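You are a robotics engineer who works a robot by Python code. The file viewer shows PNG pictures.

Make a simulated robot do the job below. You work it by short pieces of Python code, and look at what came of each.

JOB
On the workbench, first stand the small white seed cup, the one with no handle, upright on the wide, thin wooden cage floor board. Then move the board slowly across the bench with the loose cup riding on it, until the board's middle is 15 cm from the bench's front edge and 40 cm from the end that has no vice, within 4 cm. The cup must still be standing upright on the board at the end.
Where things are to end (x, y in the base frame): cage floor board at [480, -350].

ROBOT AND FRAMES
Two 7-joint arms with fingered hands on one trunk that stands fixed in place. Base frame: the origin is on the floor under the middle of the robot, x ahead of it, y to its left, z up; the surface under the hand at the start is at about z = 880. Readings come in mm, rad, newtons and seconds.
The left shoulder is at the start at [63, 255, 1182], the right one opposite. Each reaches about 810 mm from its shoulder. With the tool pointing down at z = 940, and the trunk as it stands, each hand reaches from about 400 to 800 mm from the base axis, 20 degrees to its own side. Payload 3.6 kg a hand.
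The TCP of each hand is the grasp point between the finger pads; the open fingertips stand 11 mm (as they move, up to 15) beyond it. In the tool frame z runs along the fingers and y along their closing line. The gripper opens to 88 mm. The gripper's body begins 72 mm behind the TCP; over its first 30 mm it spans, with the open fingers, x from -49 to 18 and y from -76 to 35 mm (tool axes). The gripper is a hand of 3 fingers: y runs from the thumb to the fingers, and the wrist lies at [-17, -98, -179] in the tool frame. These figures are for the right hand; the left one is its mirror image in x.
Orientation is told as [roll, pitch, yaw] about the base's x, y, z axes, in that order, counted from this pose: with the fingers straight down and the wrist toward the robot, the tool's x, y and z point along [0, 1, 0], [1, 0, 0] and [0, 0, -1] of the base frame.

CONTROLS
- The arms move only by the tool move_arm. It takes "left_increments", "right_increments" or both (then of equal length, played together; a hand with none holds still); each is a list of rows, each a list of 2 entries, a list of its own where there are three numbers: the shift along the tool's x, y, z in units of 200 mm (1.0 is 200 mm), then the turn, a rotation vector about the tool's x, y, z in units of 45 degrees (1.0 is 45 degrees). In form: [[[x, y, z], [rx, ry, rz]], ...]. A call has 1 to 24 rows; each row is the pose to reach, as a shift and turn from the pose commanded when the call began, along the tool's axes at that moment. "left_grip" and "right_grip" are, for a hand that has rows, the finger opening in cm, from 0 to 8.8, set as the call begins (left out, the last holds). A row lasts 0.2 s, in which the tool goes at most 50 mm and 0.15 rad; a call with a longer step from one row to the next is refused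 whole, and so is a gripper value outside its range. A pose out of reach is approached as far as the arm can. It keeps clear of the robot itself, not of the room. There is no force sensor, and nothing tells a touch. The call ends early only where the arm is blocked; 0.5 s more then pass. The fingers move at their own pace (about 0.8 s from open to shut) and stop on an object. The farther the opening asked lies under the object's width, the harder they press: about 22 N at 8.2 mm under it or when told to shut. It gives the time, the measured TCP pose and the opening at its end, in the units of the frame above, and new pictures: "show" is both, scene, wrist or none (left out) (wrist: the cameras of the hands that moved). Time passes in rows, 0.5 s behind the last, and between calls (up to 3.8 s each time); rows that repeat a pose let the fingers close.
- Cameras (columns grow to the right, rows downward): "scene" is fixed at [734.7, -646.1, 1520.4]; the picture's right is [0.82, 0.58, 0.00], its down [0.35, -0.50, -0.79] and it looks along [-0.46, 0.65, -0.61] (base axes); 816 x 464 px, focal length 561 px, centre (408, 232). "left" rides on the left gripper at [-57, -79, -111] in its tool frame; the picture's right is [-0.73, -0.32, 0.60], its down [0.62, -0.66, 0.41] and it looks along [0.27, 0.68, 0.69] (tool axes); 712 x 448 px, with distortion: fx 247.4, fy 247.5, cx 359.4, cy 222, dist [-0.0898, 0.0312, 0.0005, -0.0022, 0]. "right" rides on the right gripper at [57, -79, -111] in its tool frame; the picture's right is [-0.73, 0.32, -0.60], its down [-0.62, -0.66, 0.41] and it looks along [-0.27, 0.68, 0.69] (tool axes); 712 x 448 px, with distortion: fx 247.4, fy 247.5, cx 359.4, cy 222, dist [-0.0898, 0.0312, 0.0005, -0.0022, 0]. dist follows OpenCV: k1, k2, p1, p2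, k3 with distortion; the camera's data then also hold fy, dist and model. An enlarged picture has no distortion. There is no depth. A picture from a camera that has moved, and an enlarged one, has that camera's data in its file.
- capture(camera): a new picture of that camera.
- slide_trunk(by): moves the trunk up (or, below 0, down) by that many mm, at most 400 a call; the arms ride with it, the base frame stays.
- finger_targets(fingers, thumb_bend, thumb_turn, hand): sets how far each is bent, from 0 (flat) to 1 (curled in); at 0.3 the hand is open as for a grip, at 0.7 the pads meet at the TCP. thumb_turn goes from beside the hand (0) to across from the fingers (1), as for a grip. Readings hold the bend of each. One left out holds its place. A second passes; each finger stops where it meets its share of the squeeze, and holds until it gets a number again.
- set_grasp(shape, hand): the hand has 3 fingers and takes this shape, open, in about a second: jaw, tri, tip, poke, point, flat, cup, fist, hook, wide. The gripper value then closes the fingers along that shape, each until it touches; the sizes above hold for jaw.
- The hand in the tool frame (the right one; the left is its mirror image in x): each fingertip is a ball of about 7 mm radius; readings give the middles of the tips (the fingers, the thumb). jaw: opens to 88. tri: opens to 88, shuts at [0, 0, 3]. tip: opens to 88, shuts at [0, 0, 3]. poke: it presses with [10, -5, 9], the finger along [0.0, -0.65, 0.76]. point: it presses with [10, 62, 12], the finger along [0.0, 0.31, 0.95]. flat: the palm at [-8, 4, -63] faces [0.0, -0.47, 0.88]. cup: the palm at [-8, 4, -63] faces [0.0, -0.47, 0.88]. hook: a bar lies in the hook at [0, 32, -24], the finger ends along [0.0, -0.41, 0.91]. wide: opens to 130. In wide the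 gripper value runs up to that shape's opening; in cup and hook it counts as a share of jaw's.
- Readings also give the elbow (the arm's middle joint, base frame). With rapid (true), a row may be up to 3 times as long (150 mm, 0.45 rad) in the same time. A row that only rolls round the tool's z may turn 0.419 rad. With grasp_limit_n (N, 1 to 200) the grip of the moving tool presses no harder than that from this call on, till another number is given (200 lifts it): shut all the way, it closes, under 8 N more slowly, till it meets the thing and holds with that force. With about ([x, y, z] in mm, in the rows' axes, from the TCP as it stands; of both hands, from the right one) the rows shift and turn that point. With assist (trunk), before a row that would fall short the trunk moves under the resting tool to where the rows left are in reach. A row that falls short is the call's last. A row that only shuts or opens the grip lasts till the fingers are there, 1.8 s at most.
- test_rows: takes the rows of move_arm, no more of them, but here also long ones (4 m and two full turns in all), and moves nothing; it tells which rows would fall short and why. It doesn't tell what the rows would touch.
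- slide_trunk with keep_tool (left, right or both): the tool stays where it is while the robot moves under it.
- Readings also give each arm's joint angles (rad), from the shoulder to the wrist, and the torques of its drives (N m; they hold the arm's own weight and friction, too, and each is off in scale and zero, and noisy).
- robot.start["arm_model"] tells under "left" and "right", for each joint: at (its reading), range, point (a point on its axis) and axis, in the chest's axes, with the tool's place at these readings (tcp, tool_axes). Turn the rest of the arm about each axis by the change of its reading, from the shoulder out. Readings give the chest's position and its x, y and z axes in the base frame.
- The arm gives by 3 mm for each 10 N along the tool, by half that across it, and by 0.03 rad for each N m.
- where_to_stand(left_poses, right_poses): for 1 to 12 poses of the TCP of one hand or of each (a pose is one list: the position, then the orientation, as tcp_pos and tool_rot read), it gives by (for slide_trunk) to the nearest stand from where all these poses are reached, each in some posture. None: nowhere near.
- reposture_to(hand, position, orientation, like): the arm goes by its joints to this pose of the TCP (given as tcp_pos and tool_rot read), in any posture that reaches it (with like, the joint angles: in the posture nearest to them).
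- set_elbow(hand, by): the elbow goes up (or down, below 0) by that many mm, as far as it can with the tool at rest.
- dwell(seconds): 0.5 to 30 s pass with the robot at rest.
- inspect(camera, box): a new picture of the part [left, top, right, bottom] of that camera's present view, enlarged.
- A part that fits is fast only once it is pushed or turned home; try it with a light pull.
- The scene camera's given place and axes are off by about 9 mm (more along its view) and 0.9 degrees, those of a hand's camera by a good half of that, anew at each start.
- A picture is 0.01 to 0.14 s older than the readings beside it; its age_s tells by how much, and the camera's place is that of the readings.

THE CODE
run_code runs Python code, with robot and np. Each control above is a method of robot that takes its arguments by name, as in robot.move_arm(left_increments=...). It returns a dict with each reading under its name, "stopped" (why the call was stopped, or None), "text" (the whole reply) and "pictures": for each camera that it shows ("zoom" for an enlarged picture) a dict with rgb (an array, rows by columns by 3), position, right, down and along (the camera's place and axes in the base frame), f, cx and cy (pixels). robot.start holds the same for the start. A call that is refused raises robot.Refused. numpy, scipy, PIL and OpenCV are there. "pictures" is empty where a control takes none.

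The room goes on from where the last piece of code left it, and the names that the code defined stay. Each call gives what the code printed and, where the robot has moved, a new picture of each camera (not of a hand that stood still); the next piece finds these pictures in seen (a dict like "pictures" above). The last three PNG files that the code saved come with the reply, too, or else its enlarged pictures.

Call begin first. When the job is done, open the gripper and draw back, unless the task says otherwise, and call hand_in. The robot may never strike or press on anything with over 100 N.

Request:
begin()

```text
The code runs in /workdir/runs/start0.
time_s: 0.0
left_tcp_pos: [413.2, -14.5, 1264.2]
left_tool_rot: [0.003, 0.002, 0.001]
left_opening: 87.9
left_shape: jaw
left_bend: [0.3, 0.3, 0.97]
left_fingertips: [[-9.6, 50.6, 3.1], [9.8, 50.9, 3.1], [0.2, -51.4, 1.7]]
left_joint angles: [2.103, 0.108, -1.119, 1.693, 1.379, -2.014, 1.491]
left_joint torques: [8.58, 1.51, 3.56, -2.35, -0.47, 0.17, 0.11]
left_elbow: [343.8, 260.3, 1320.3]
right_tcp_pos: [452.7, -349.7, 1184.4]
right_tool_rot: [0.001, 0.001, 0.0]
right_opening: 87.8
right_shape: jaw
right_bend: [0.3, 0.3, 0.97]
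right_fingertips: [[10.0, 50.8, 3.3], [-10.2, 51.2, 4.0], [0.0, -51.1, 0.7]]
right_joint angles: [1.314, 1.002, -0.386, 2.058, 1.234, -1.993, 0.679]
right_joint torques: [8.06, 2.4, 3.08, -0.27, -0.16, 0.25, 0.01]
right_elbow: [238.1, -510.8, 1141.5]
trunk travel left (down, up): [-325.0, 432.0]
chest position: [45.1, -1.1, 1182.1]
chest axes: [[0.9935, 0.0001, -0.1136], [0.0, 1.0, 0.0011], [0.1136, -0.0011, 0.9935]]
at 0 s; pictures: scene, right, left
```

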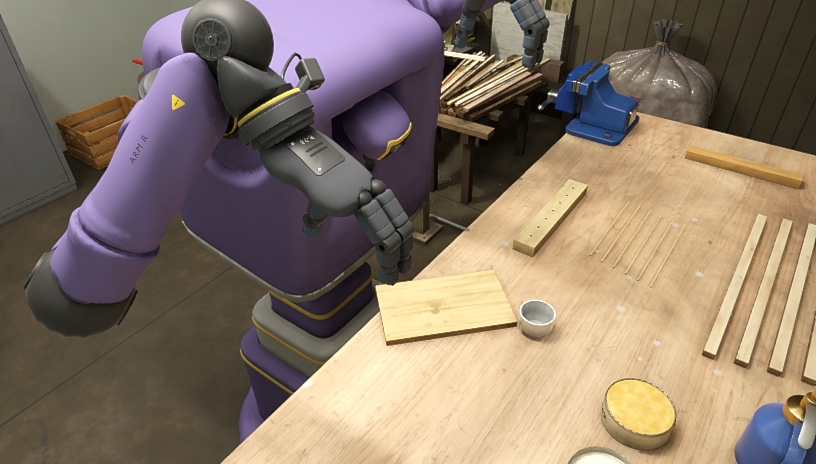

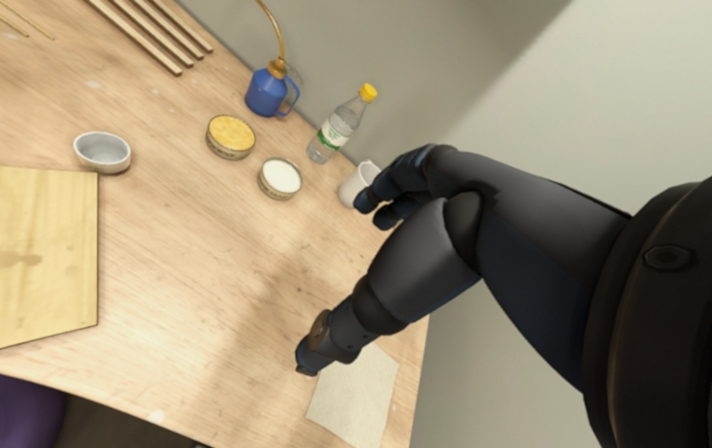

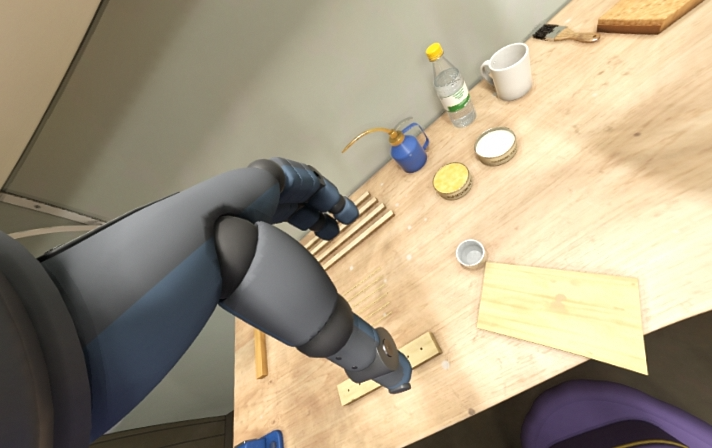

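```python
import json
print(robot.start.keys())
for k,v in robot.start['pictures'].items():
    print(k, {a:(b if a!='rgb' else b.shape) for a,b in v.items()})
print(json.dumps(robot.start['arm_model'], default=lambda x: np.array(x).tolist())[:3000])
z=robot.inspect(camera='scene', box=[360,240,580,365])
print({a:(b if a!='rgb' else b.shape) for a,b in z['pictures']['zoom'].items()})
```

```text
dict_keys(['stopped', 'text', 'time_s', 'left_tcp_pos', 'left_tool_rot', 'left_opening', 'left_shape', 'left_bend', 'left_fingertips', 'left_joint angles', 'left_joint torques', 'left_elbow', 'right_tcp_pos', 'right_tool_rot', 'right_opening', 'right_shape', 'right_bend', 'right_fingertips', 'right_joint angles', 'right_joint torques', 'right_elbow', 'trunk travel left (down, up)', 'chest position', 'chest axes', 'pictures', 'arm_model'])
scene {'position': array([ 734.7, -646.1, 1520.4]), 'right': array([0.8167, 0.577 , 0.    ]), 'down': array([ 0.3517, -0.4978, -0.7928]), 'along': array([-0.4575,  0.6474, -0.6095]), 'f': 561.2, 'cx': 408.0, 'cy': 232.0, 'age_s': 0.041, 'rgb': (464, 816, 3)}
right {'position': array([ 373.8, -291.4, 1295.1]), 'right': array([ 0.3189, -0.7353,  0.598 ]), 'down': array([-0.6658, -0.6229, -0.4108]), 'along': array([ 0.6746, -0.2671, -0.6883]), 'f': 247.4, 'cx': 359.4, 'cy': 222.0, 'fy': 247.5, 'dist': array([-0.0898,  0.0312,  0.0005, -0.0022,  0.    ]), 'model': 'radial', 'age_s': 0.03, 'rgb': (448, 712, 3)}
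left {'position': array([ 335.1,  -71.6, 1375.5]), 'right': array([-0.3185, -0.7341, -0.5997]), 'down': array([-0.6668,  0.6231, -0.4086]), 'along': array([ 0.6737,  0.2698, -0.6881]), 'f': 247.4, 'cx': 359.4, 'cy': 222.0, 'fy': 247.5, 'dist': array([-0.0898,  0.0312,  0.0005, -0.0022,  0.    ]), 'model': 'radial', 'age_s': 0.028, 'rgb': (448, 712, 3)}
{"left": {"at": [2.10242, 0.10908, -1.11823, 1.69332, 1.37881, -2.01463, 1.48964], "range": [[-1.15192, 2.96706], [-0.40143, 2.56563], [-2.56563, 2.56563], [0.03491, 2.51327], [-2.86234, 2.86234], [-2.00713, 2.00713], [-3.00197, 3.00197]], "point": [[16.2, 187.9, 0.4], [16.2, 255.9, 0.3], [96.2, 266.1, 47.7], [279.0, 263.9, 170.8], [280.9, 181.0, 220.3], [233.4, 4.7, 291.2], [271.4, 4.7, 251.4]], "axis": [[-0.0001, -1.0, 0.0011], [-0.5097, 0.001, 0.8603], [-0.8552, -0.1093, -0.5066], [0.4993, -0.4355, -0.749], [0.2423, 0.9002, -0.3619], [-0.7213, -0.0823, -0.6877], [-0.69, -0.0002, 0.7238]], "slides": [false, false, false, false, false, false, false], "tcp": [351.3, -12.1, 124.8], "tool_axes": [[-0.0011, 1.0, -0.0007], [0.9933, 0.0011, 0.1155], [0.1155, -0.0006, -0.9933]]}, "right": {"at": [1.31511, 1.00095, -0.38572, 2.05844, 1.23395, -1.99299, 0.67963], "range": [[-1.15192, 2.96706], [-0.40143, 2.56563], [-2.56563, 2.56563], [0.03491, 2.51327], [-2.86234, 2.86234], [-2.00713, 2.00713], [-3.00197, 3.00197]], "point": [[16.1, -185.3, 0.8], [16.1, -253.3, 0.8], [65.0, -332.1, -11.7], [194.8, -510.1, -17.1], [236.8, -476.1, 63.0], [282.1, -363.6, 216.7], [320.0, -363.6, 176.9]], "axis": [[-0.0001, -1.0, 0.0011], [-0.2499, -0.001, -0.9683], [0.5223, -0.8422, -0.1339], [-0.6614, -0.4992, 0.5598], [0.2309, 0.5746, 0.7852], [0.4549, -0.7771, 0.435], [0.69, -0.0013, -0.7238]], "slides": [false, false, false, false, false, false,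 false], "tcp": [399.9, -347.1, 50.3], "tool_axes": [[0.0, 1.0, -0.0017], [0.9933, 0.0002, 0.1154], [0.1154, -0.0017, -0.9933]]}}
{'position': array([ 734.7, -646.1, 1520.4]), 'right': array([0.8167, 0.577 , 0.    ]), 'down': array([ 0.3517, -0.4978, -0.7928]), 'along': array([-0.4575,  0.6474, -0.6095]), 'f': 2081.5, 'cx': 178.0, 'cy': -29.5, 'age_s': 0.041, 'rgb': (464, 816, 3)}
at 0 s; pictures: 002_zoom.png
```

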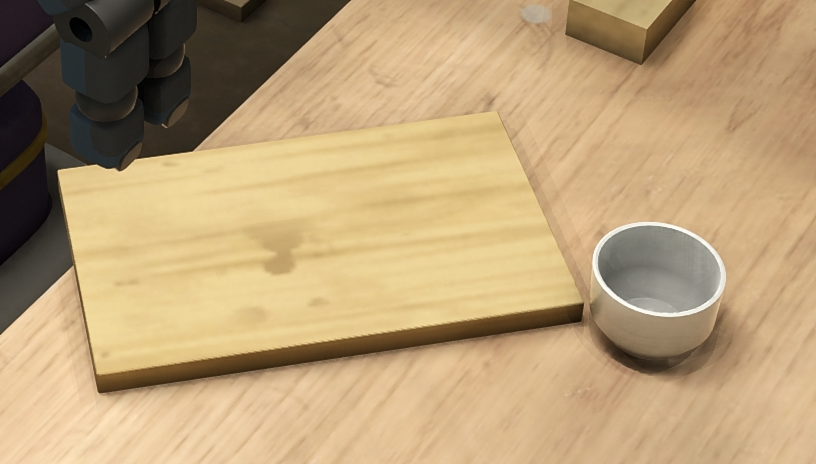

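```python
import cv2
from PIL import Image
from scipy.spatial.transform import Rotation as Rot
def ray(p,u,v):
    if 'dist' in p and p['dist'] is not None and np.any(np.array(p['dist'])!=0):
        K=np.array([[p['f'],0,p['cx']],[0,p.get('fy',p['f']),p['cy']],[0,0,1.]])
        x,y=cv2.undistortPointsIter(np.array([[[u,v]]],float),K,np.array(p['dist'],float),None,None,(3,100,1e-9))[0,0]
    else:
        x=(u-p['cx'])/p['f']; y=(v-p['cy'])/p.get('fy',p['f'])
    d=np.array(p['along'])+x*np.array(p['right'])+y*np.array(p['down'])
    return np.array(p['position'],float), d/np.linalg.norm(d)
def onz(p,u,v,z):
    o,d=ray(p,u,v); return o+d*(z-o[2])/d[2]
def proj(p,P):
    P=np.atleast_2d(np.array(P,float))-np.array(p['position'])
    c=np.stack([P@np.array(p['right']),P@np.array(p['down']),P@np.array(p['along'])],1)
    K=np.array([[p['f'],0,p['cx']],[0,p.get('fy',p['f']),p['cy']],[0,0,1.]])
    d=np.array(p.get('dist',np.zeros(5)),float)
    return cv2.projectPoints(c,np.zeros(3),np.zeros(3),K,d)[0][:,0]
def tri(rays):
    A=np.zeros((3,3));b=np.zeros(3)
    for o,d in rays:
        M=np.eye(3)-np.outer(d,d);A+=M;b+=M@o
    X=np.linalg.solve(A,b)
    return X,[round(float(np.linalg.norm(np.cross(X-o,d))),1) for o,d in rays]
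np.set_printoptions(precision=1,suppress=True)
Z=z['pictures']['zoom']; P0=robot.start['pictures']
for n,uv in dict(A=(58,170),B=(498,111),C=(583,303),D=(97,375)).items():
    print(n,onz(Z,*uv,890))
print('Cb',onz(Z,582,321,880),'Db',onz(Z,99,392,880))
for n,(s,l,r) in dict(A=((58,170),(647,374),None),B=((498,111),(478,327),None),C=((583,303),(486,262),(97,173)),D=((97,375),(638,277),(97,324))).items():
    rs=[ray(Z,*s),ray(P0['left'],*l)]+([ray(P0['right'],*r)] if r else [])
    print(n,tri(rs))
print('cup rim',tri([ray(Z,659,269),ray(P0['left'],471,252),ray(P0['right'],102,148)]))
for uv in [(222,463),(380,313),(470,226),(560,138)]: print('edge',onz(P0['scene'],*uv,880))
for uv in [(643,335),(711,311),(410,441)]: print('edgeL',onz(P0['left'],*uv,880))
for uv in [(0,375),(190,440),(430,320),(411,446)]: print('edgeR',onz(P0['right'],*uv,880))
z2=robot.inspect(camera='left', box=[430,220,680,390])
z3=robot.inspect(camera='right', box=[0,110,260,380])
```

```text
A [ 301.7 -125.2  890. ]
B [441.7  21.8 890. ]
C [527.1 -63.7 890. ]
D [ 387.2 -210.   890. ]
Cb [528.  -63.8 880. ] Db [ 387.7 -209.7  880. ]
A (array([ 297.9, -133.5,  896. ]), [8.4, 8.4])
B (array([436. ,   8.6, 893.9]), [11.1, 11.1])
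C (array([520.6, -71.9, 890.6]), [9.6, 8.4, 1.8])
D (array([ 381.8, -217. ,  894.5]), [8.7, 7.6, 1.5])
cup rim (array([544. , -60.6, 914.6]), [10.9, 9.7, 3.2])
edge [ 335.5 -474.2  880. ]
edge [ 338.8 -162.4  880. ]
edge [339.4 117.3 880. ]
edge [338.1 545.6 880. ]
edgeL [ 321.6 -172.3  880. ]
edgeL [ 320.4 -240.5  880. ]
edgeL [326.4 214.  880. ]
edgeR [ 325.3 -194.9  880. ]
edgeR [ 324.1 -378.8  880. ]
edgeR [ 678.2 -739.5  880. ]
edgeR [ 420.5 -741.8  880. ]
at 0 s; pictures: 003_zoom.png, 004_zoom.png
```

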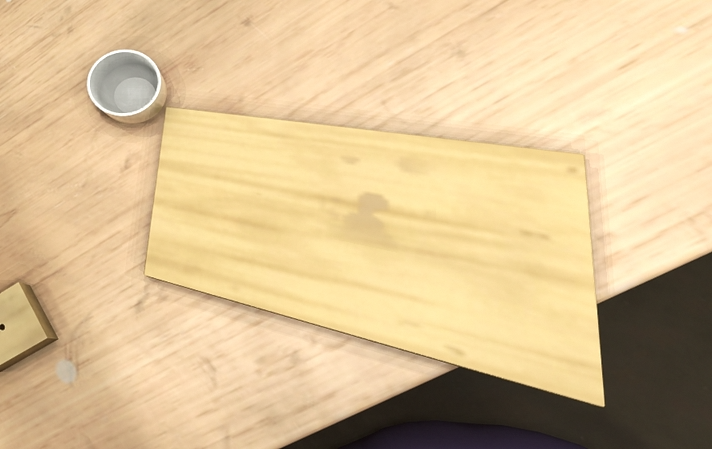

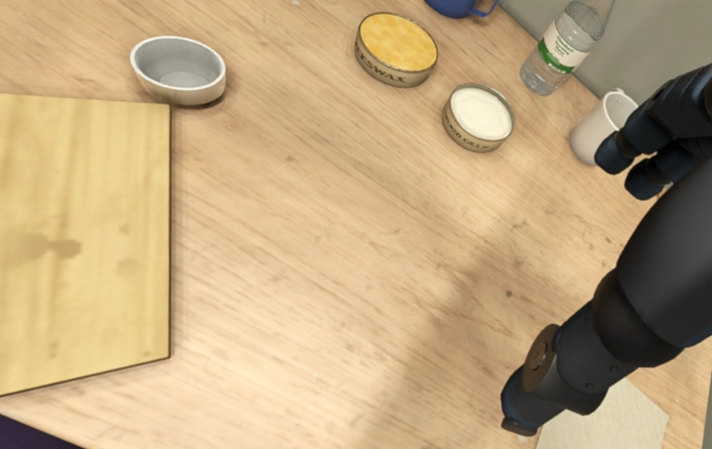

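```python
R0=np.array([[0,1,0],[1,0,0],[0,0,-1.]]).T
def Rm(rpy): return Rot.from_euler('xyz',rpy).as_matrix()@R0
def rpy_of(R): return Rot.from_matrix(R@R0.T).as_euler('xyz')
cmd={h:[np.array(robot.start[h+'_tcp_pos'],float),Rm(robot.start[h+'_tool_rot'])] for h in ('left','right')}
last=robot.start
def rows_to(h,p,R,step=30,rstep=0.12,smooth=True,start=None):
    p0,Rc=start if start is not None else cmd[h]
    d=Rc.T@(np.array(p,float)-p0); rv=Rot.from_matrix(Rc.T@R).as_rotvec()
    n=max(1,int(np.ceil(max(np.linalg.norm(d)/step,np.linalg.norm(rv)/rstep))))
    return [[(d*k/n/200).tolist(),(rv*k/n/(np.pi/4)).tolist()] for k in range(1,n+1)]
def apply_row(h,row):
    p0,Rc=cmd[h]
    cmd[h]=[p0+Rc@np.array(row[0])*200, Rc@Rot.from_rotvec(np.array(row[1])*np.pi/4).as_matrix()]
def status(r,h):
    print(h,'t',r['time_s'],'pos',r[h+'_tcp_pos'],'rot',r[h+'_tool_rot'],'open',r[h+'_opening'],'stopped',r['stopped'])
def go(h,p,rpy=None,grip=None,step=30,rstep=0.12,show=None,quiet=False,**kw):
    global last
    R=cmd[h][1] if rpy is None else (Rm(rpy) if np.ndim(rpy)==1 else rpy)
    while True:
        rows=rows_to(h,p,R,step,rstep)
        part=rows[:24]
        a={h+'_increments':part}
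        if grip is not None: a[h+'_grip']=grip
        if show and len(rows)<=24: a['show']=show
        r=robot.move_arm(**a,**kw); last=r
        apply_row(h,part[-1])
        err=np.linalg.norm(np.array(r[h+'_tcp_pos'])-cmd[h][0])
        if r['stopped'] or err>6:
            print('PROBLEM',r['stopped'],err); print(r['text'][:1500])
            cmd[h]=[np.array(r[h+'_tcp_pos'],float),Rm(r[h+'_tool_rot'])]
            raise RuntimeError('move fell short')
        if len(rows)<=24: break
    if not quiet: status(r,h)
    return r
def test(h,poses):
    p0,Rc=cmd[h]; rows=[]
    for p,rpy in poses:
        R=Rm(rpy)
        rows.append([(Rc.T@(np.array(p,float)-p0)/200).tolist(),(Rot.from_matrix(Rc.T@R).as_rotvec()/(np.pi/4)).tolist()])
    r=robot.test_rows(**{h+'_increments':rows}); print(r['text']); return r
d=np.radians
print('cup yaw 60'); test('right',[((542,-62,980),(0,0,d(60))),((542,-62,905),(0,0,d(60))),((408,-103,950),(0,0,d(60))),((408,-103,915),(0,0,d(60)))])
print('board far end yaw -44'); test('right',[((453,-56,980),(0,0,d(-44))),((453,-56,885),(0,0,d(-44))),((525,-303,885),(0,0,d(-44)))])
print('board near end yaw -44'); test('right',[((363,-150,980),(0,0,d(-44))),((363,-150,885),(0,0,d(-44))),((435,-397,885),(0,0,d(-44)))])
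print('board yaw 136'); test('right',[((453,-156,1000),(0,0,d(60))),((453,-56,980),(0,0,d(136))),((453,-56,885),(0,0,d(136))),((525,-303,885),(0,0,d(136)))])
print('left board far end yaw -44'); test('left',[((453,-56,980),(0,0,d(-44))),((453,-56,885),(0,0,d(-44))),((525,-303,885),(0,0,d(-44)))])
```

```text
cup yaw 60
every row is in reach
right fingertips at the last pose, as now bent (base frame): [[424.0, -53.0, 913.0], [441.0, -63.0, 913.0], [382.0, -146.0, 915.0]]
board far end yaw -44
every row is in reach
right fingertips at the last pose, as now bent (base frame): [[568.0, -330.0, 884.0], [554.0, -345.0, 884.0], [488.0, -267.0, 885.0]]
board near end yaw -44
every row is in reach
right fingertips at the last pose, as now bent (base frame): [[478.0, -424.0, 884.0], [464.0, -439.0, 884.0], [398.0, -361.0, 885.0]]
board yaw 136
every row is in reach
right fingertips at the last pose, as now bent (base frame): [[481.0, -274.0, 883.0], [495.0, -260.0, 883.0], [561.0, -338.0, 886.0]]
left board far end yaw -44
left hand would fall short: row 3 (row 3: joint 2 at its end (1 is at the shoulder); short by 68.0 mm and 0.0 rad; no clear posture reaches the last pose from here; with assist the robot looks for a place from which the rows are in reach)
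left fingertips at the last pose, as now bent (base frame): [[555.0, -346.0, 885.0], [568.0, -331.0, 885.0], [488.0, -267.0, 886.0]]
at 0 s; pictures: scene
```

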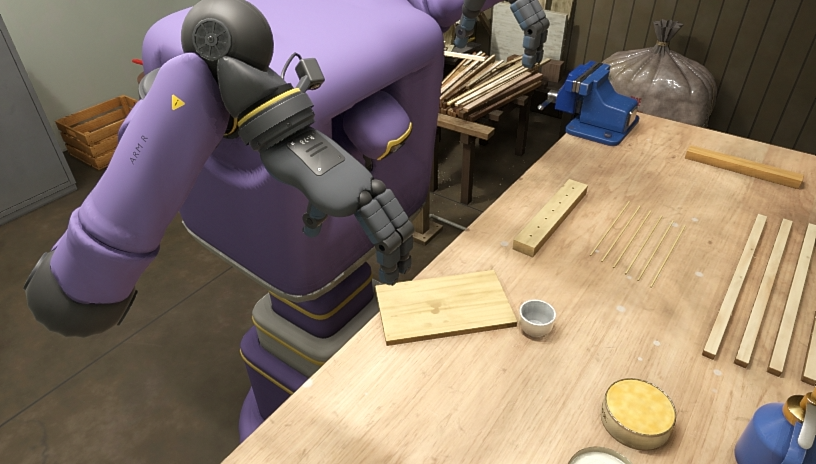

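```python
views=[]
def snap(h,r=None,name=None):
    c=robot.capture(camera=h)
    p=c['pictures'][h]
    rr=r if r is not None else last
    v=dict(p); v['cam']=h
    if h!='scene':
        v['tcp']=np.array(rr[h+'_tcp_pos'],float); v['R']=Rm(rr[h+'_tool_rot'])
    views.append(v); return v
for h in ('scene','left','right'):
    v=dict(P0[h]); v['cam']=h
    if h!='scene': v['tcp']=np.array(robot.start[h+'_tcp_pos'],float); v['R']=Rm(robot.start[h+'_tool_rot'])
    views.append(v)
for i,(p,rpy) in enumerate([((460,-260,1050),(0,0,d(15))),((480,-230,1020),(0,0,d(55))),((560,-190,1020),(0,0,d(105)))]):
    r=go('right',p,rpy)
    v=snap('right',r)
    Image.fromarray(v['rgb']).save(f'v{len(views)-1}.png')
print(robot.capture(camera='right').keys())
```

```text
right t 2.3 pos [460.2, -260.1, 1053.9] rot [0.004, 0.004, 0.256] open 87.8 stopped None
right t 3.9 pos [480.2, -229.2, 1021.9] rot [0.002, 0.001, 0.962] open 87.8 stopped None
right t 6.1 pos [559.0, -188.8, 1022.8] rot [0.002, -0.002, 1.835] open 87.8 stopped None
dict_keys(['stopped', 'text', 'taken', 'pictures'])
at 6 s; pictures: scene, right, v3.png, v4.png, v5.png
```

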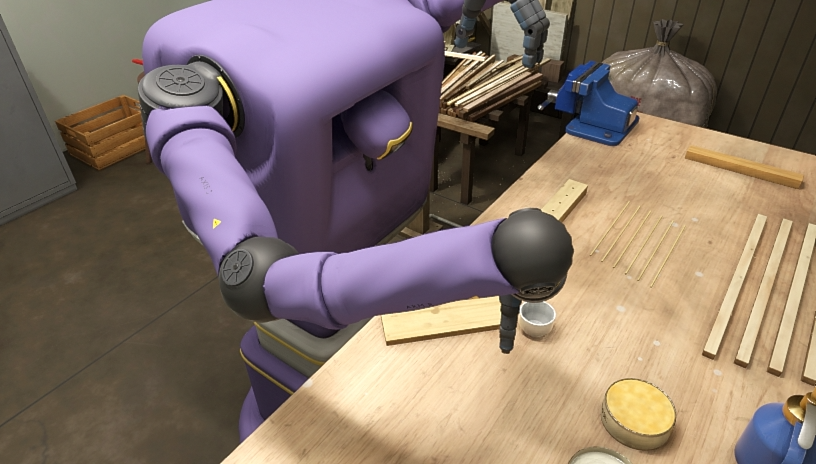

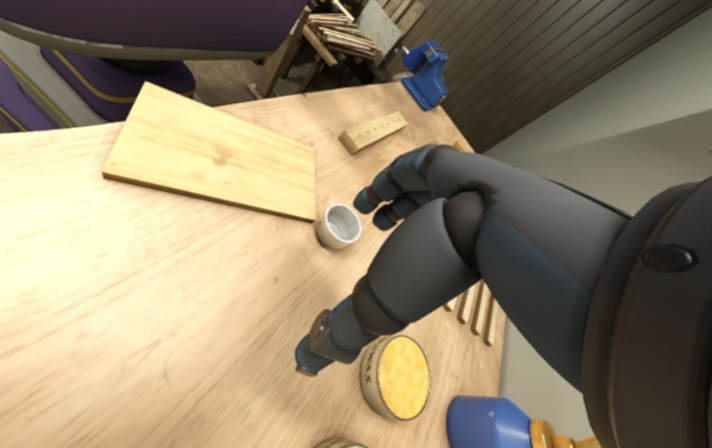

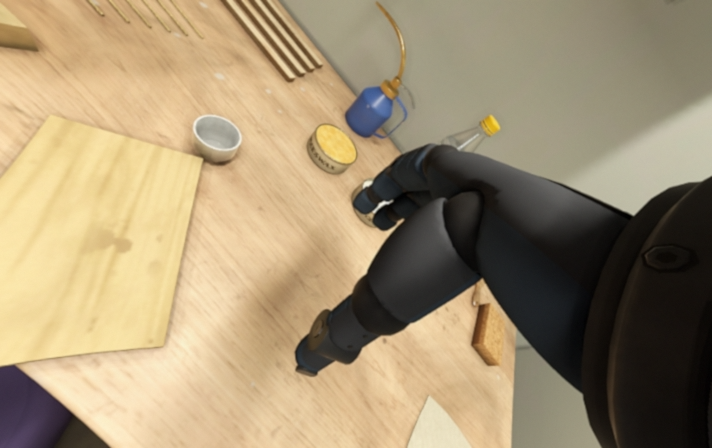

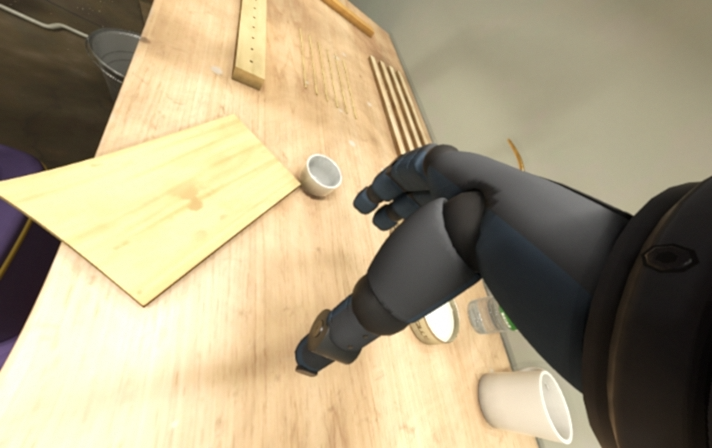

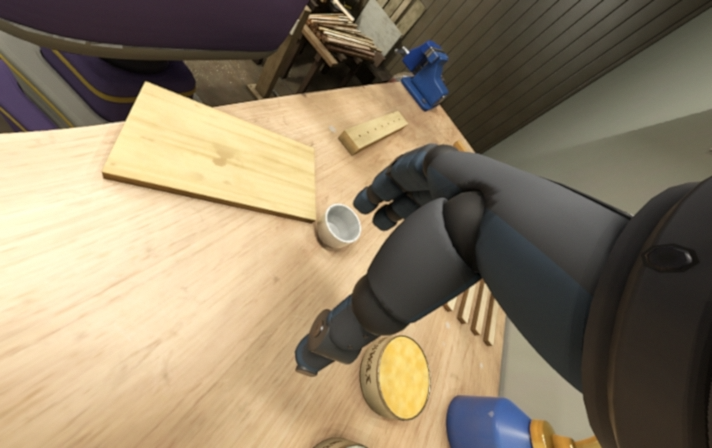

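```python
for i,(p,rpy) in enumerate([((520,-170,975),(0,0,d(80))),((470,-190,1080),(d(-20),d(15),d(50))),((450,-200,1060),(0,d(20),d(10))),((480,-300,1080),(0,0,d(50)))]):
    r=go('right',p,rpy)
    r=robot.dwell(seconds=0.5); status(r,'right'); print(r['chest position'])
    v=snap('right',r)
    Image.fromarray(v['rgb']).save(f'v{len(views)-1}.png')
```

```text
right t 7.2 pos [518.8, -170.3, 977.7] rot [-0.004, -0.004, 1.394] open 87.8 stopped None
right t 7.7 pos [519.1, -170.4, 977.4] rot [-0.001, -0.004, 1.394] open 87.8 stopped None
[46.2, -0.3, 1182.7]
right t 9.2 pos [468.4, -190.4, 1080.7] rot [-0.354, 0.26, 0.867] open 87.8 stopped None
right t 9.7 pos [468.7, -190.5, 1080.3] rot [-0.351, 0.261, 0.871] open 87.8 stopped None
[47.3, -0.7, 1182.9]
right t 11.7 pos [450.0, -198.1, 1060.9] rot [-0.001, 0.348, 0.172] open 87.8 stopped None
right t 12.2 pos [450.2, -198.2, 1060.9] rot [-0.003, 0.348, 0.172] open 87.8 stopped None
[47.2, -0.8, 1183.1]
right t 14.2 pos [480.2, -298.6, 1081.7] rot [-0.002, -0.004, 0.876] open 87.8 stopped None
right t 14.7 pos [480.5, -298.9, 1081.8] rot [0.0, -0.003, 0.875] open 87.8 stopped None
[46.7, -0.9, 1182.9]
at 15 s; pictures: scene, right, v7.png, v8.png, v9.png
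```

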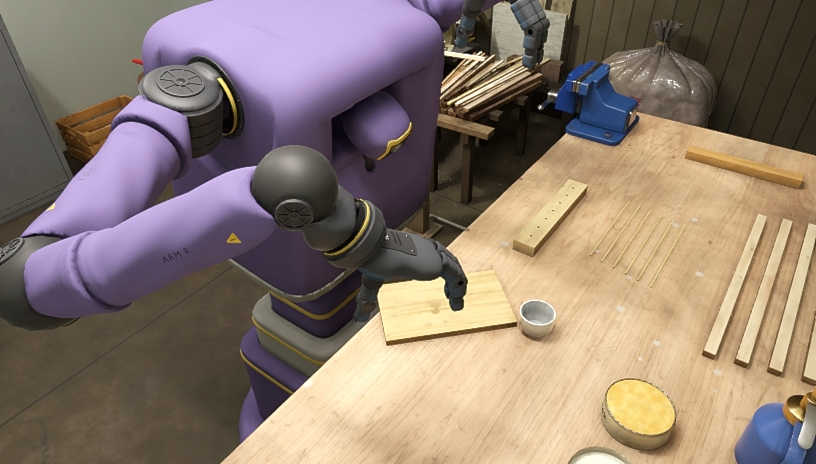

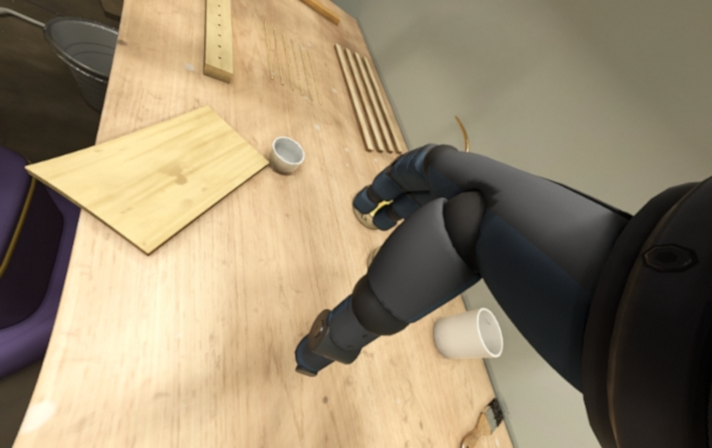

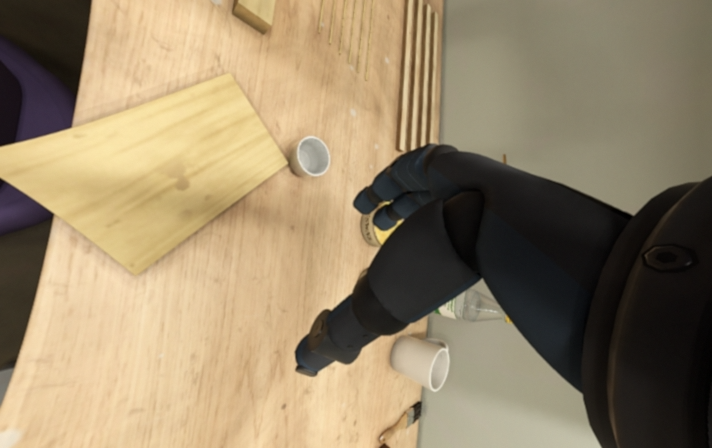

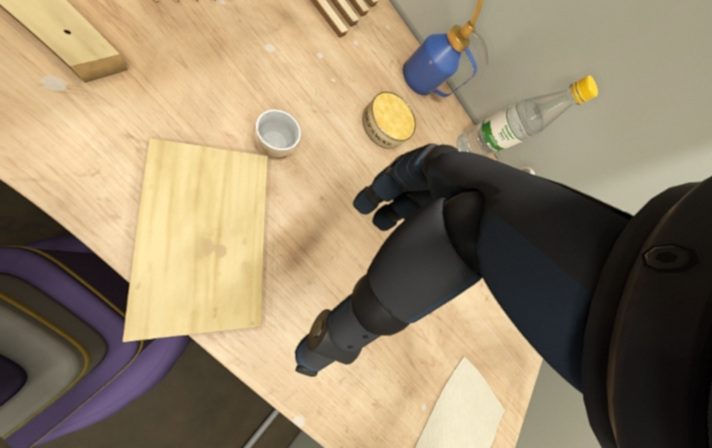

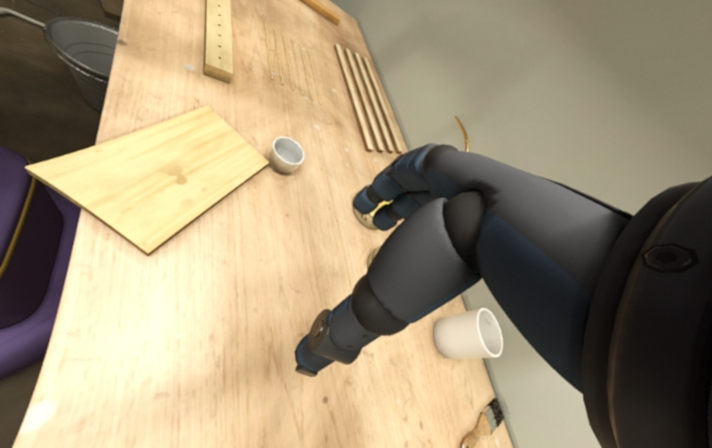

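```python
from scipy.optimize import least_squares
from scipy.ndimage import gaussian_filter
corr={'scene':np.zeros(6),'left':np.zeros(6),'right':np.zeros(6)}
def fix(v,c=None,cam=None,extra=None):
    c=corr[cam or v['cam']] if c is None else c
    M=np.stack([v['right'],v['down'],v['along']],1).astype(float)
    U,_,Vt=np.linalg.svd(M); M=U@Vt
    w=dict(v); w['position']=np.array(v['position'])+M@c[:3]
    M2=M@Rot.from_rotvec(c[3:]).as_matrix()
    if extra is not None:
        w['position']=w['position']+extra[:3]; M2=Rot.from_rotvec(extra[3:]).as_matrix()@M2
    w['right'],w['down'],w['along']=M2.T
    return w
def fproj(p,P):
    P=np.array(P,float)-p['position']
    zz=P@p['along']; x=(P@p['right'])/zz; y=(P@p['down'])/zz
    if 'dist' in p:
        k1,k2,p1,p2,k3=p['dist']; r2=x*x+y*y; s=1+k1*r2+k2*r2*r2
        x,y=x*s+2*p1*x*y+p2*(r2+2*x*x), y*s+p1*(r2+2*y*y)+2*p2*x*y
    u=np.stack([x*p['f']+p['cx'],y*p.get('fy',p['f'])+p['cy']],-1)
    u[zz<1]=-1e4
    return u
X0,X1,Y0,Y1=280,860,-800,400
gx,gy=np.meshgrid(np.arange(X0,X1,1.),np.arange(Y0,Y1,1.))
def rect(v,zp,gx=gx,gy=gy):
    u=fproj(v,np.stack([gx,gy,np.full_like(gx,zp)],-1)).astype(np.float32)
    return cv2.remap(v['rgb'],u[...,0]-0.5,u[...,1]-0.5,cv2.INTER_CUBIC,borderValue=(0,0,0))
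ims=[rect(fix(v),880) for v in views]
Image.fromarray(np.concatenate([im[300:1000,:450] for im in (ims[0],ims[1],ims[4],ims[8])],1)).save('rect.png')
```

```text
at 15 s; pictures: rect.png
```

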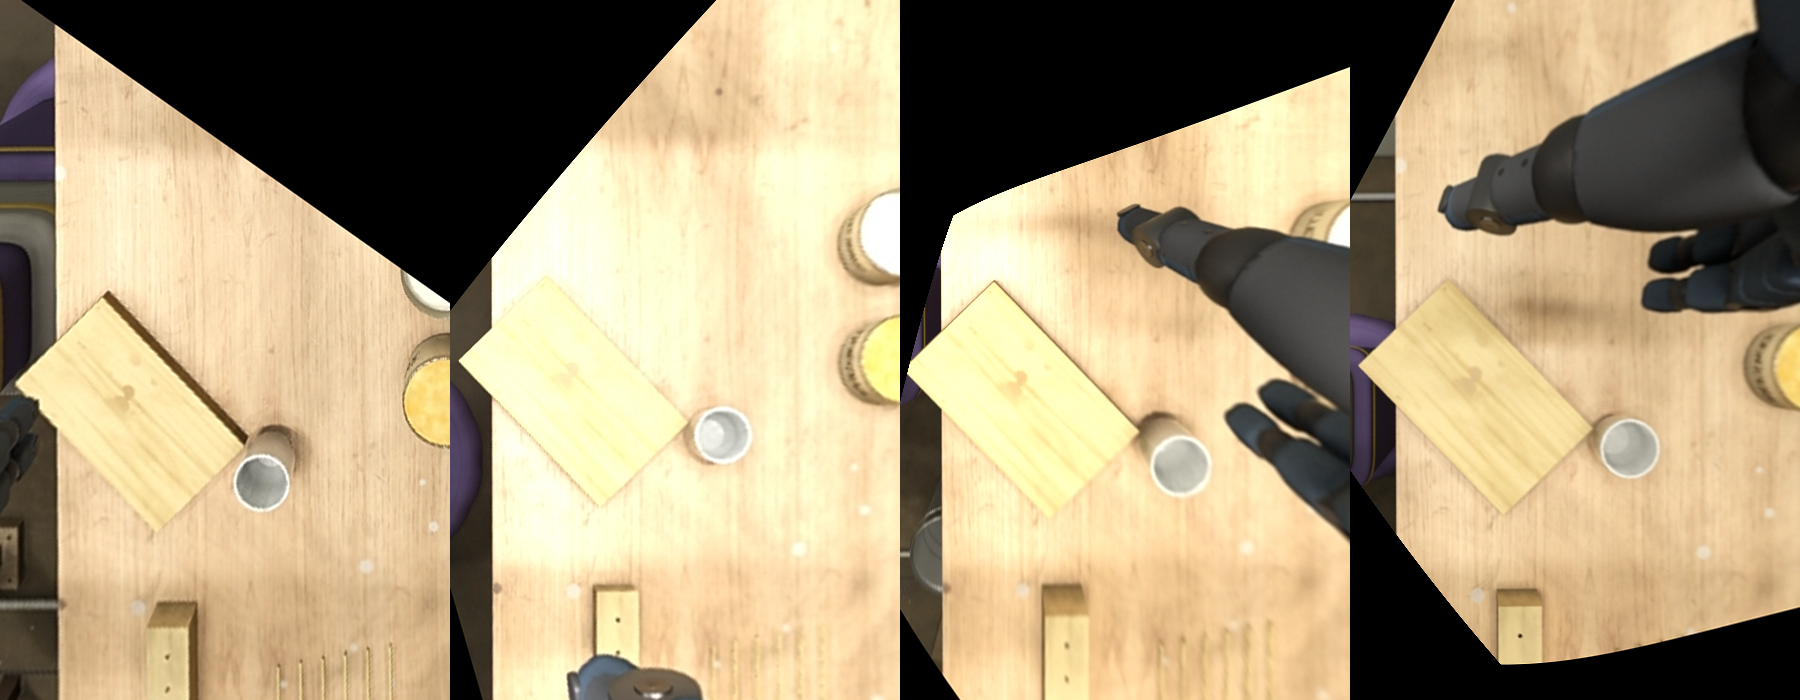

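```python
def hp(im):
    b=im[...,2].astype(np.float32)
    return (gaussian_filter(b,1.0)-gaussian_filter(b,5))/(gaussian_filter(b,5)+30)
def woodmask(im):
    r,g,b=[im[...,i].astype(int) for i in range(3)]
    return ((r>130)&(r>=b)&(g>100)).astype(np.uint8)
bc0=np.array([408,-103]); th0=d(46)
def in_board(x,y,m):
    q=np.array([x,y])-bc0; a=q@[np.cos(th0),np.sin(th0)]; b=q@[-np.sin(th0),np.cos(th0)]
    return abs(a)<100+m and abs(b)<60+m
def match(zb,zt,S,fixed):
    tracks=[]
    for kind,zp in (('bench',zb),('top',zt)):
        ims=[rect(v,zp) for v in fixed]; H=[hp(i) for i in ims]; M=[woodmask(i) for i in ims]
        W=20
        pts=[]
        if kind=='bench':
            for x in range(365,740,32):
                for y in range(-600,110,32):
                    if in_board(x,y,45) or np.hypot(x-545,y+55)<85: continue
                    if y>50 and x<460: continue
                    if x>630 and -340<y<-20: continue
                    pts.append((x,y))
        else:
            for a in range(-66,67,22):
                for b in (-22,0,22):
                    pts.append(tuple(np.round(bc0+a*np.array([np.cos(th0),np.sin(th0)])+b*np.array([-np.sin(th0),np.cos(th0)])).astype(int)))
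        for x,y in pts:
            i,j=y-Y0,x-X0
            ok=[k for k in range(len(fixed)) if M[k][i-W-6:i+W+7,j-W-6:j+W+7].all()]
            if len(ok)<3: continue
            okr=[k for k in ok if fixed[k]['cam']=='right']
            if not okr: continue
            ref=min(okr,key=lambda k:np.linalg.norm(fixed[k]['position']-[x,y,zp])**2/(fixed[k]['position'][2]-zp))
            T=H[ref][i-W:i+W+1,j-W:j+W+1]
            obs=[(ref,fproj(fixed[ref],np.array([[x,y,zp]]))[0])]
            for k in ok:
                if k==ref: continue
                s=S[fixed[k]['cam']]
                c=cv2.matchTemplate(H[k][i-W-s:i+W+s+1,j-W-s:j+W+s+1],T,cv2.TM_CCOEFF_NORMED)
                a,b=np.unravel_index(c.argmax(),c.shape)
                if c.max()<0.62 or a in(0,2*s) or b in(0,2*s): continue
                cy_=c[a-1,b]-2*c[a,b]+c[a+1,b]; cx_=c[a,b-1]-2*c[a,b]+c[a,b+1]
                if cy_>-0.012 or cx_>-0.012: continue
                da=0.5*(c[a-1,b]-c[a+1,b])/cy_; db=0.5*(c[a,b-1]-c[a,b+1])/cx_
                obs.append((k,fproj(fixed[k],np.array([[x+b+db-s,y+a+da-s,zp]]))[0]))
            if len(obs)>=3: tracks.append((kind,np.array([x,y],float),obs))
    return tracks
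def ncoord(v,uv):
    o,dd=ray(v,*uv); return np.array([dd@v['right'],dd@v['down'],dd@v['along']])
def bundle(tracks,x0=None):
    nv=len(views)
    vi=np.array([k for t in tracks for k,_ in t[2]]); ti=np.array([n for n,t in enumerate(tracks) for _ in t[2]])
    top=np.array([t[0]=='top' for t in tracks])[ti]
    dc=np.array([ncoord(views[k],uv) for t in tracks for k,uv in t[2]])
    cnt=np.bincount(ti)
    def cams(x):
        cs={'scene':x[0:6],'left':x[6:12],'right':x[12:18]}
        return [fix(v,cs[v['cam']],extra=x[20+6*k:26+6*k]) for k,v in enumerate(views)]
    def res(x):
        F=cams(x); O=np.array([f['position'] for f in F])[vi]; Ms=np.array([np.stack([f['right'],f['down'],f['along']],1) for f in F])[vi]
        D=np.einsum('nij,nj->ni',Ms,dc); zp=np.where(top,x[19],x[18])
        P=(O+D*((zp-O[:,2])/D[:,2])[:,None])[:,:2]
        m=np.stack([np.bincount(ti,P[:,0]),np.bincount(ti,P[:,1])],1)/cnt[:,None]
        e=(P-m[ti]).ravel()/0.6
        e=np.sign(e)*np.sqrt(np.log1p(e*e))
        pr=np.r_[x[0:3]/7,x[3:6]/0.012,x[6:9]/4,x[9:12]/0.007,x[12:15]/4,x[15:18]/0.007,(x[20:].reshape(-1,6)/np.array([.3,.3,.3,.0015,.0015,.0015])).ravel()]
        return np.r_[e,pr]
    if x0 is None: x0=np.zeros(20+6*nv); x0[18]=880; x0[19]=890
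    sc=np.r_[np.tile([1,1,1,.003,.003,.003],3),1,1,np.tile([1,1,1,.003,.003,.003],nv)]
    s=least_squares(res,x0,x_scale=sc,max_nfev=60)
    print('n obs',len(vi),'per view',np.bincount(vi),'median res',np.median(np.abs(s.fun[:2*len(vi)]))*0.6)
    cov=np.linalg.inv(s.jac.T@s.jac); print('sd',np.round(np.sqrt(np.diag(cov))[12:20],4).tolist())
    return s.x,cams(s.x)
F=[fix(v) for v in views]
tr=match(880,890,{'scene':24,'left':14,'right':10},F)
xb,F=bundle(tr); print(np.round(xb[:20],4).tolist())
tr=match(xb[18],xb[19],{'scene':8,'left':6,'right':4},F)
xb,F=bundle(tr,xb); print(np.round(xb[:20],4).tolist())
print(np.round(xb[20:].reshape(-1,6)*[1,1,1,1000,1000,1000],1))
```

```text
n obs 726 per view [ 85 116  74  63  64  32  30 101  60 101] median res 0.09638646206539254
sd [0.6091, 0.4154, 0.7531, 0.0015, 0.001, 0.0017, 0.8222, 0.8132]
[5.4834, 5.0327, 4.175, -0.0013, -0.0217, 0.0057, 1.9767, -2.912, 3.0428, 0.0035, -0.003, -0.0065, 3.2287, 5.3375, 3.0633, 0.0072, 0.0071, -0.0022, 880.8282, 892.7144]
n obs 753 per view [ 87 112  85  76  65  40  29  98  60 101] median res 0.06269286002456766
sd [0.5893, 0.4112, 0.7491, 0.0014, 0.001, 0.0016, 0.8199, 0.8102]
[4.5247, 5.204, 3.7022, -0.001, -0.0203, 0.0058, 1.5451, -3.3405, 2.6808, 0.0035, -0.0029, -0.0057, 3.4316, 5.345, 2.9653, 0.0069, 0.0071, -0.0015, 880.8481, 892.7785]
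[[ 0.   0.  -0.  -0.2  0.2  0.2]
 [ 0.  -0.  -0.  -0.1 -0.3  0.1]
 [-0.3  0.1  0.2  0.3  1.1  0.3]
 [ 0.4 -0.4 -0.  -1.3 -1.2 -0.7]
 [ 0.4 -0.3 -0.1  0.3 -0.3 -0.2]
 [ 0.2  0.4  0.2  2.3 -0.9 -0.7]
 [-0.4 -0.   0.2  1.3  1.3  0.2]
 [ 0.1 -0.3 -0.2 -1.   1.  -0.3]
 [ 0.   0.5 -0.2  0.2  1.4 -0. ]
 [-0.5 -0.  -0.1  0.2  0.5  0.7]]
at 15 s; pictures: none, as the robot has not moved
```

```python
corr={'scene':xb[0:6],'left':xb[6:12],'right':xb[12:18]}
ZB,ZT=xb[18],xb[19]
from scipy.ndimage import map_coordinates
def board_rect(v,c,th,zp=None,s=0.25,m=(125,85)):
    zp=ZT if zp is None else zp
    a,b=np.meshgrid(np.arange(-m[0],m[0]+s/2,s),np.arange(m[1],-m[1]-s/2,-s))
    return rect(v,zp,c[0]+a*np.cos(th)-b*np.sin(th),c[1]+a*np.sin(th)+b*np.cos(th))
def draw_board(v,c,th,L=200,W=120,s=0.4):
    im=board_rect(v,c,th,s=s).copy()
    for sa in(-1,1):
        for sb in(-1,1):
            cv2.drawMarker(im,(int(round((125+sa*L/2)/s)),int(round((85-sb*W/2)/s))),(255,0,0),cv2.MARKER_CROSS,14,1)
    return im
# corners from the enlarged scene picture
Zf=fix(Z,cam='scene')
cs=np.array([onz(Zf,*uv,ZT) for uv in [(58,170),(498,111),(583,303),(97,375)]]); print(cs)
print([np.linalg.norm(cs[i]-cs[(i+1)%4]) for i in range(4)])
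bc=cs.mean(0)[:2]; e=(cs[1]-cs[0]+cs[2]-cs[3]); th=np.arctan2(e[1],e[0]); print(bc,np.degrees(th))
ZL=fix(z2['pictures']['zoom'],cam='left')
cl=np.array([onz(ZL,*uv,ZT) for uv in [(604,406),(145,275),(166,107),(584,154)]]); print(cl)
ims=[draw_board(F[k],bc,th) for k in (0,1,4,5,7,8)]
Image.fromarray(np.concatenate([np.concatenate(ims[:3],1),np.concatenate(ims[3:],1)],0)).save('b.png')
print('cup rim',tri([ray(Zf,659,269),ray(ZL,124.5,84),ray(F[8],277.5,130),ray(F[7],313,156),ray(F[5],343,223),ray(F[4],324,170.5)]))
```

```text
[[ 296.9 -142.   892.8]
 [ 434.7    1.2  892.8]
 [ 519.7  -81.8  892.8]
 [ 382.4 -224.7  892.8]]
[np.float64(198.7710211255669), np.float64(118.76922645376115), np.float64(198.18164289289226), np.float64(118.98804843826123)]
[ 408.4 -111.8] 46.1255896076969
[[ 296.3 -142.1  892.8]
 [ 433.3    0.7  892.8]
 [ 519.4  -81.   892.8]
 [ 381.9 -224.5  892.8]]
cup rim (array([542.7, -68.1, 913.7]), [1.0, 0.9, 0.5, 0.5, 0.8, 0.9])
at 15 s; pictures: b.png
```

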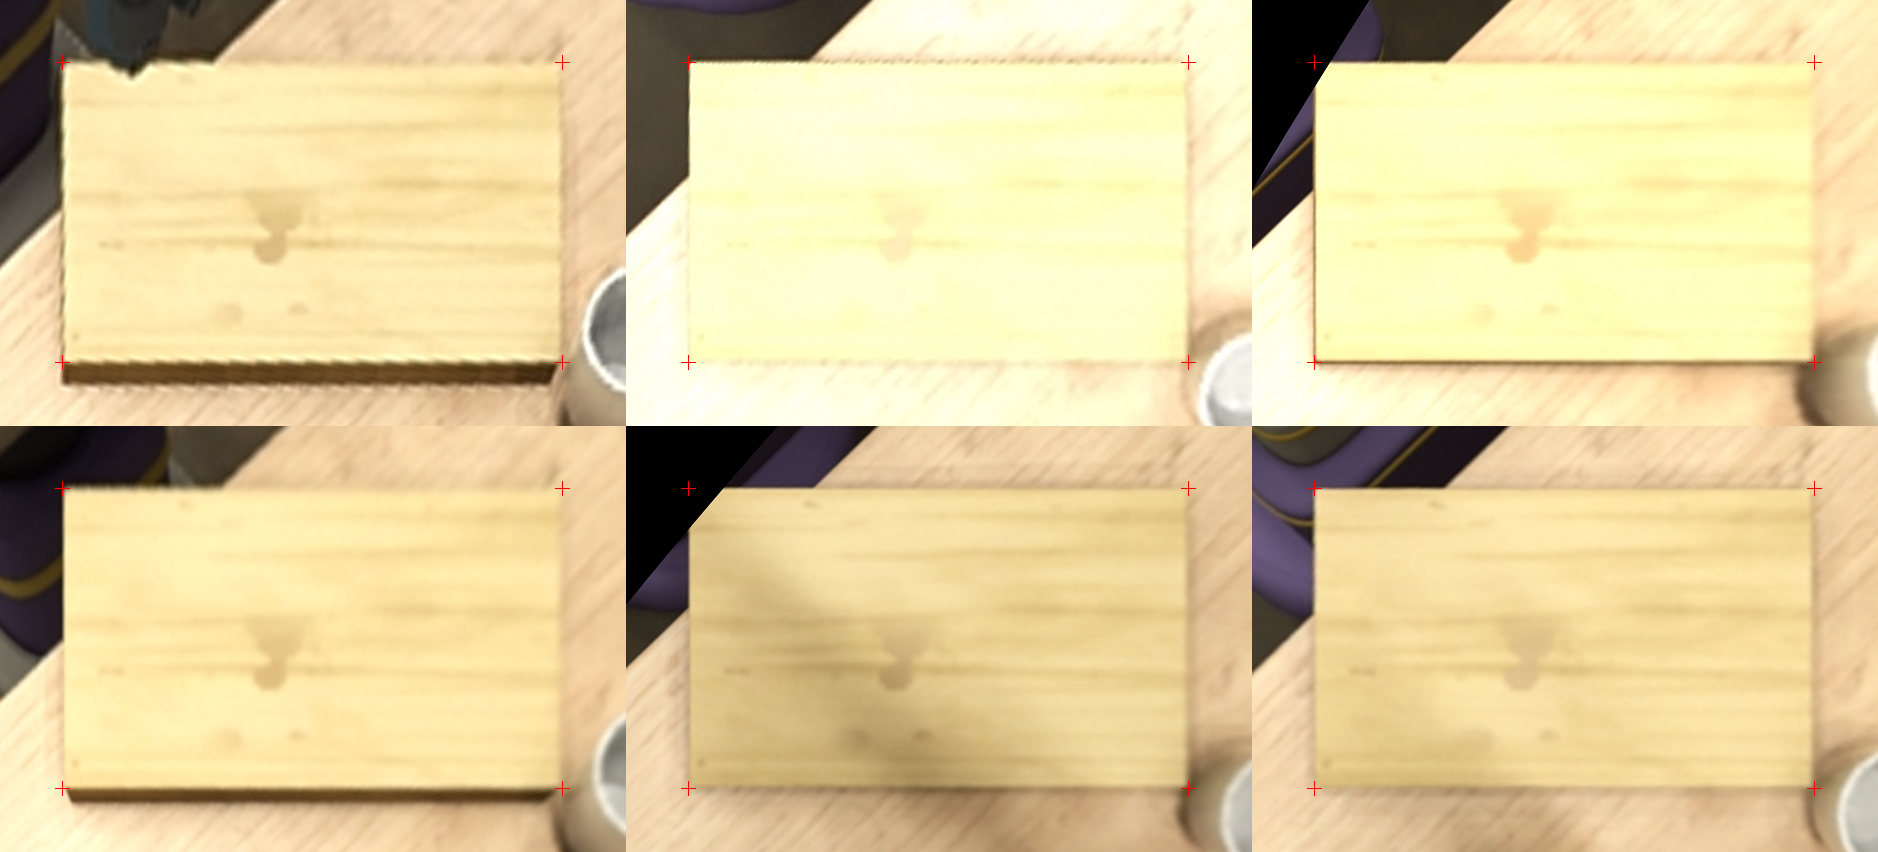

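```python
for uv in [(222,463),(470,226),(560,138)]: print('front edge',onz(F[0],*uv,ZB))
for uv in [(0,375),(190,440),(430,320),(411,446)]: print('edgeR',onz(F[2],*uv,ZB))
for uv in [(542,360),(515,444)]: print('end',onz(F[8],*uv,ZB))
pts=np.array([onz(Zf,*uv,913.7) for uv in [(592,262),(726,278),(650,222),(668,316)]]); print(pts, np.linalg.norm(pts[0]-pts[1]),np.linalg.norm(pts[2]-pts[3]))
def circ(c,r,zz,n=60):
    t=np.linspace(0,2*np.pi,n); return np.stack([c[0]+r*np.cos(t),c[1]+r*np.sin(t),np.full(n,zz)],1)
def crop_overlay(v,center,curves,half=50,k=6):
    u=fproj(v,np.array([center],float))[0]
    M=np.array([[k,0,-(u[0]-0.5-half)*k],[0,k,-(u[1]-0.5-half)*k]])
    im=cv2.warpAffine(v['rgb'],M,(int(2*half*k),int(2*half*k)),flags=cv2.INTER_CUBIC)
    for c in curves:
        for q in (fproj(v,c)-u+half)*k: cv2.circle(im,(int(round(q[0])),int(round(q[1]))),1,(255,0,0),-1)
    return im
cup=np.array([542.7,-68.1])
cv=[circ(cup,26,913.7),circ(cup,26,897),circ(cup,16,880.8)]
ims=[crop_overlay(F[k],(*cup,900),cv) for k in (3,4,5,6,8)]+[crop_overlay(Zf,(*cup,900),cv,150,2)]
Image.fromarray(np.concatenate([np.concatenate(ims[:3],1),np.concatenate(ims[3:],1)],0)).save('c.png')
```

```text
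front edge [ 330.8 -484.6  880.8]
front edge [331.3  96.1 880.8]
front edge [327.6 509.5 880.8]
edgeR [ 328.  -203.7  880.8]
edgeR [ 327.2 -386.2  880.8]
edgeR [ 682.7 -747.9  880.8]
edgeR [ 424.1 -748.5  880.8]
end [ 691.1 -741.   880.8]
end [ 513.9 -738.8  880.8]
[[519.7 -78.8 913.7]
 [566.8 -56.5 913.7]
 [528.6 -45.1 913.7]
 [557.  -88.1 913.7]] 52.10506599054208 51.51919453659419
at 15 s; pictures: c.png
```

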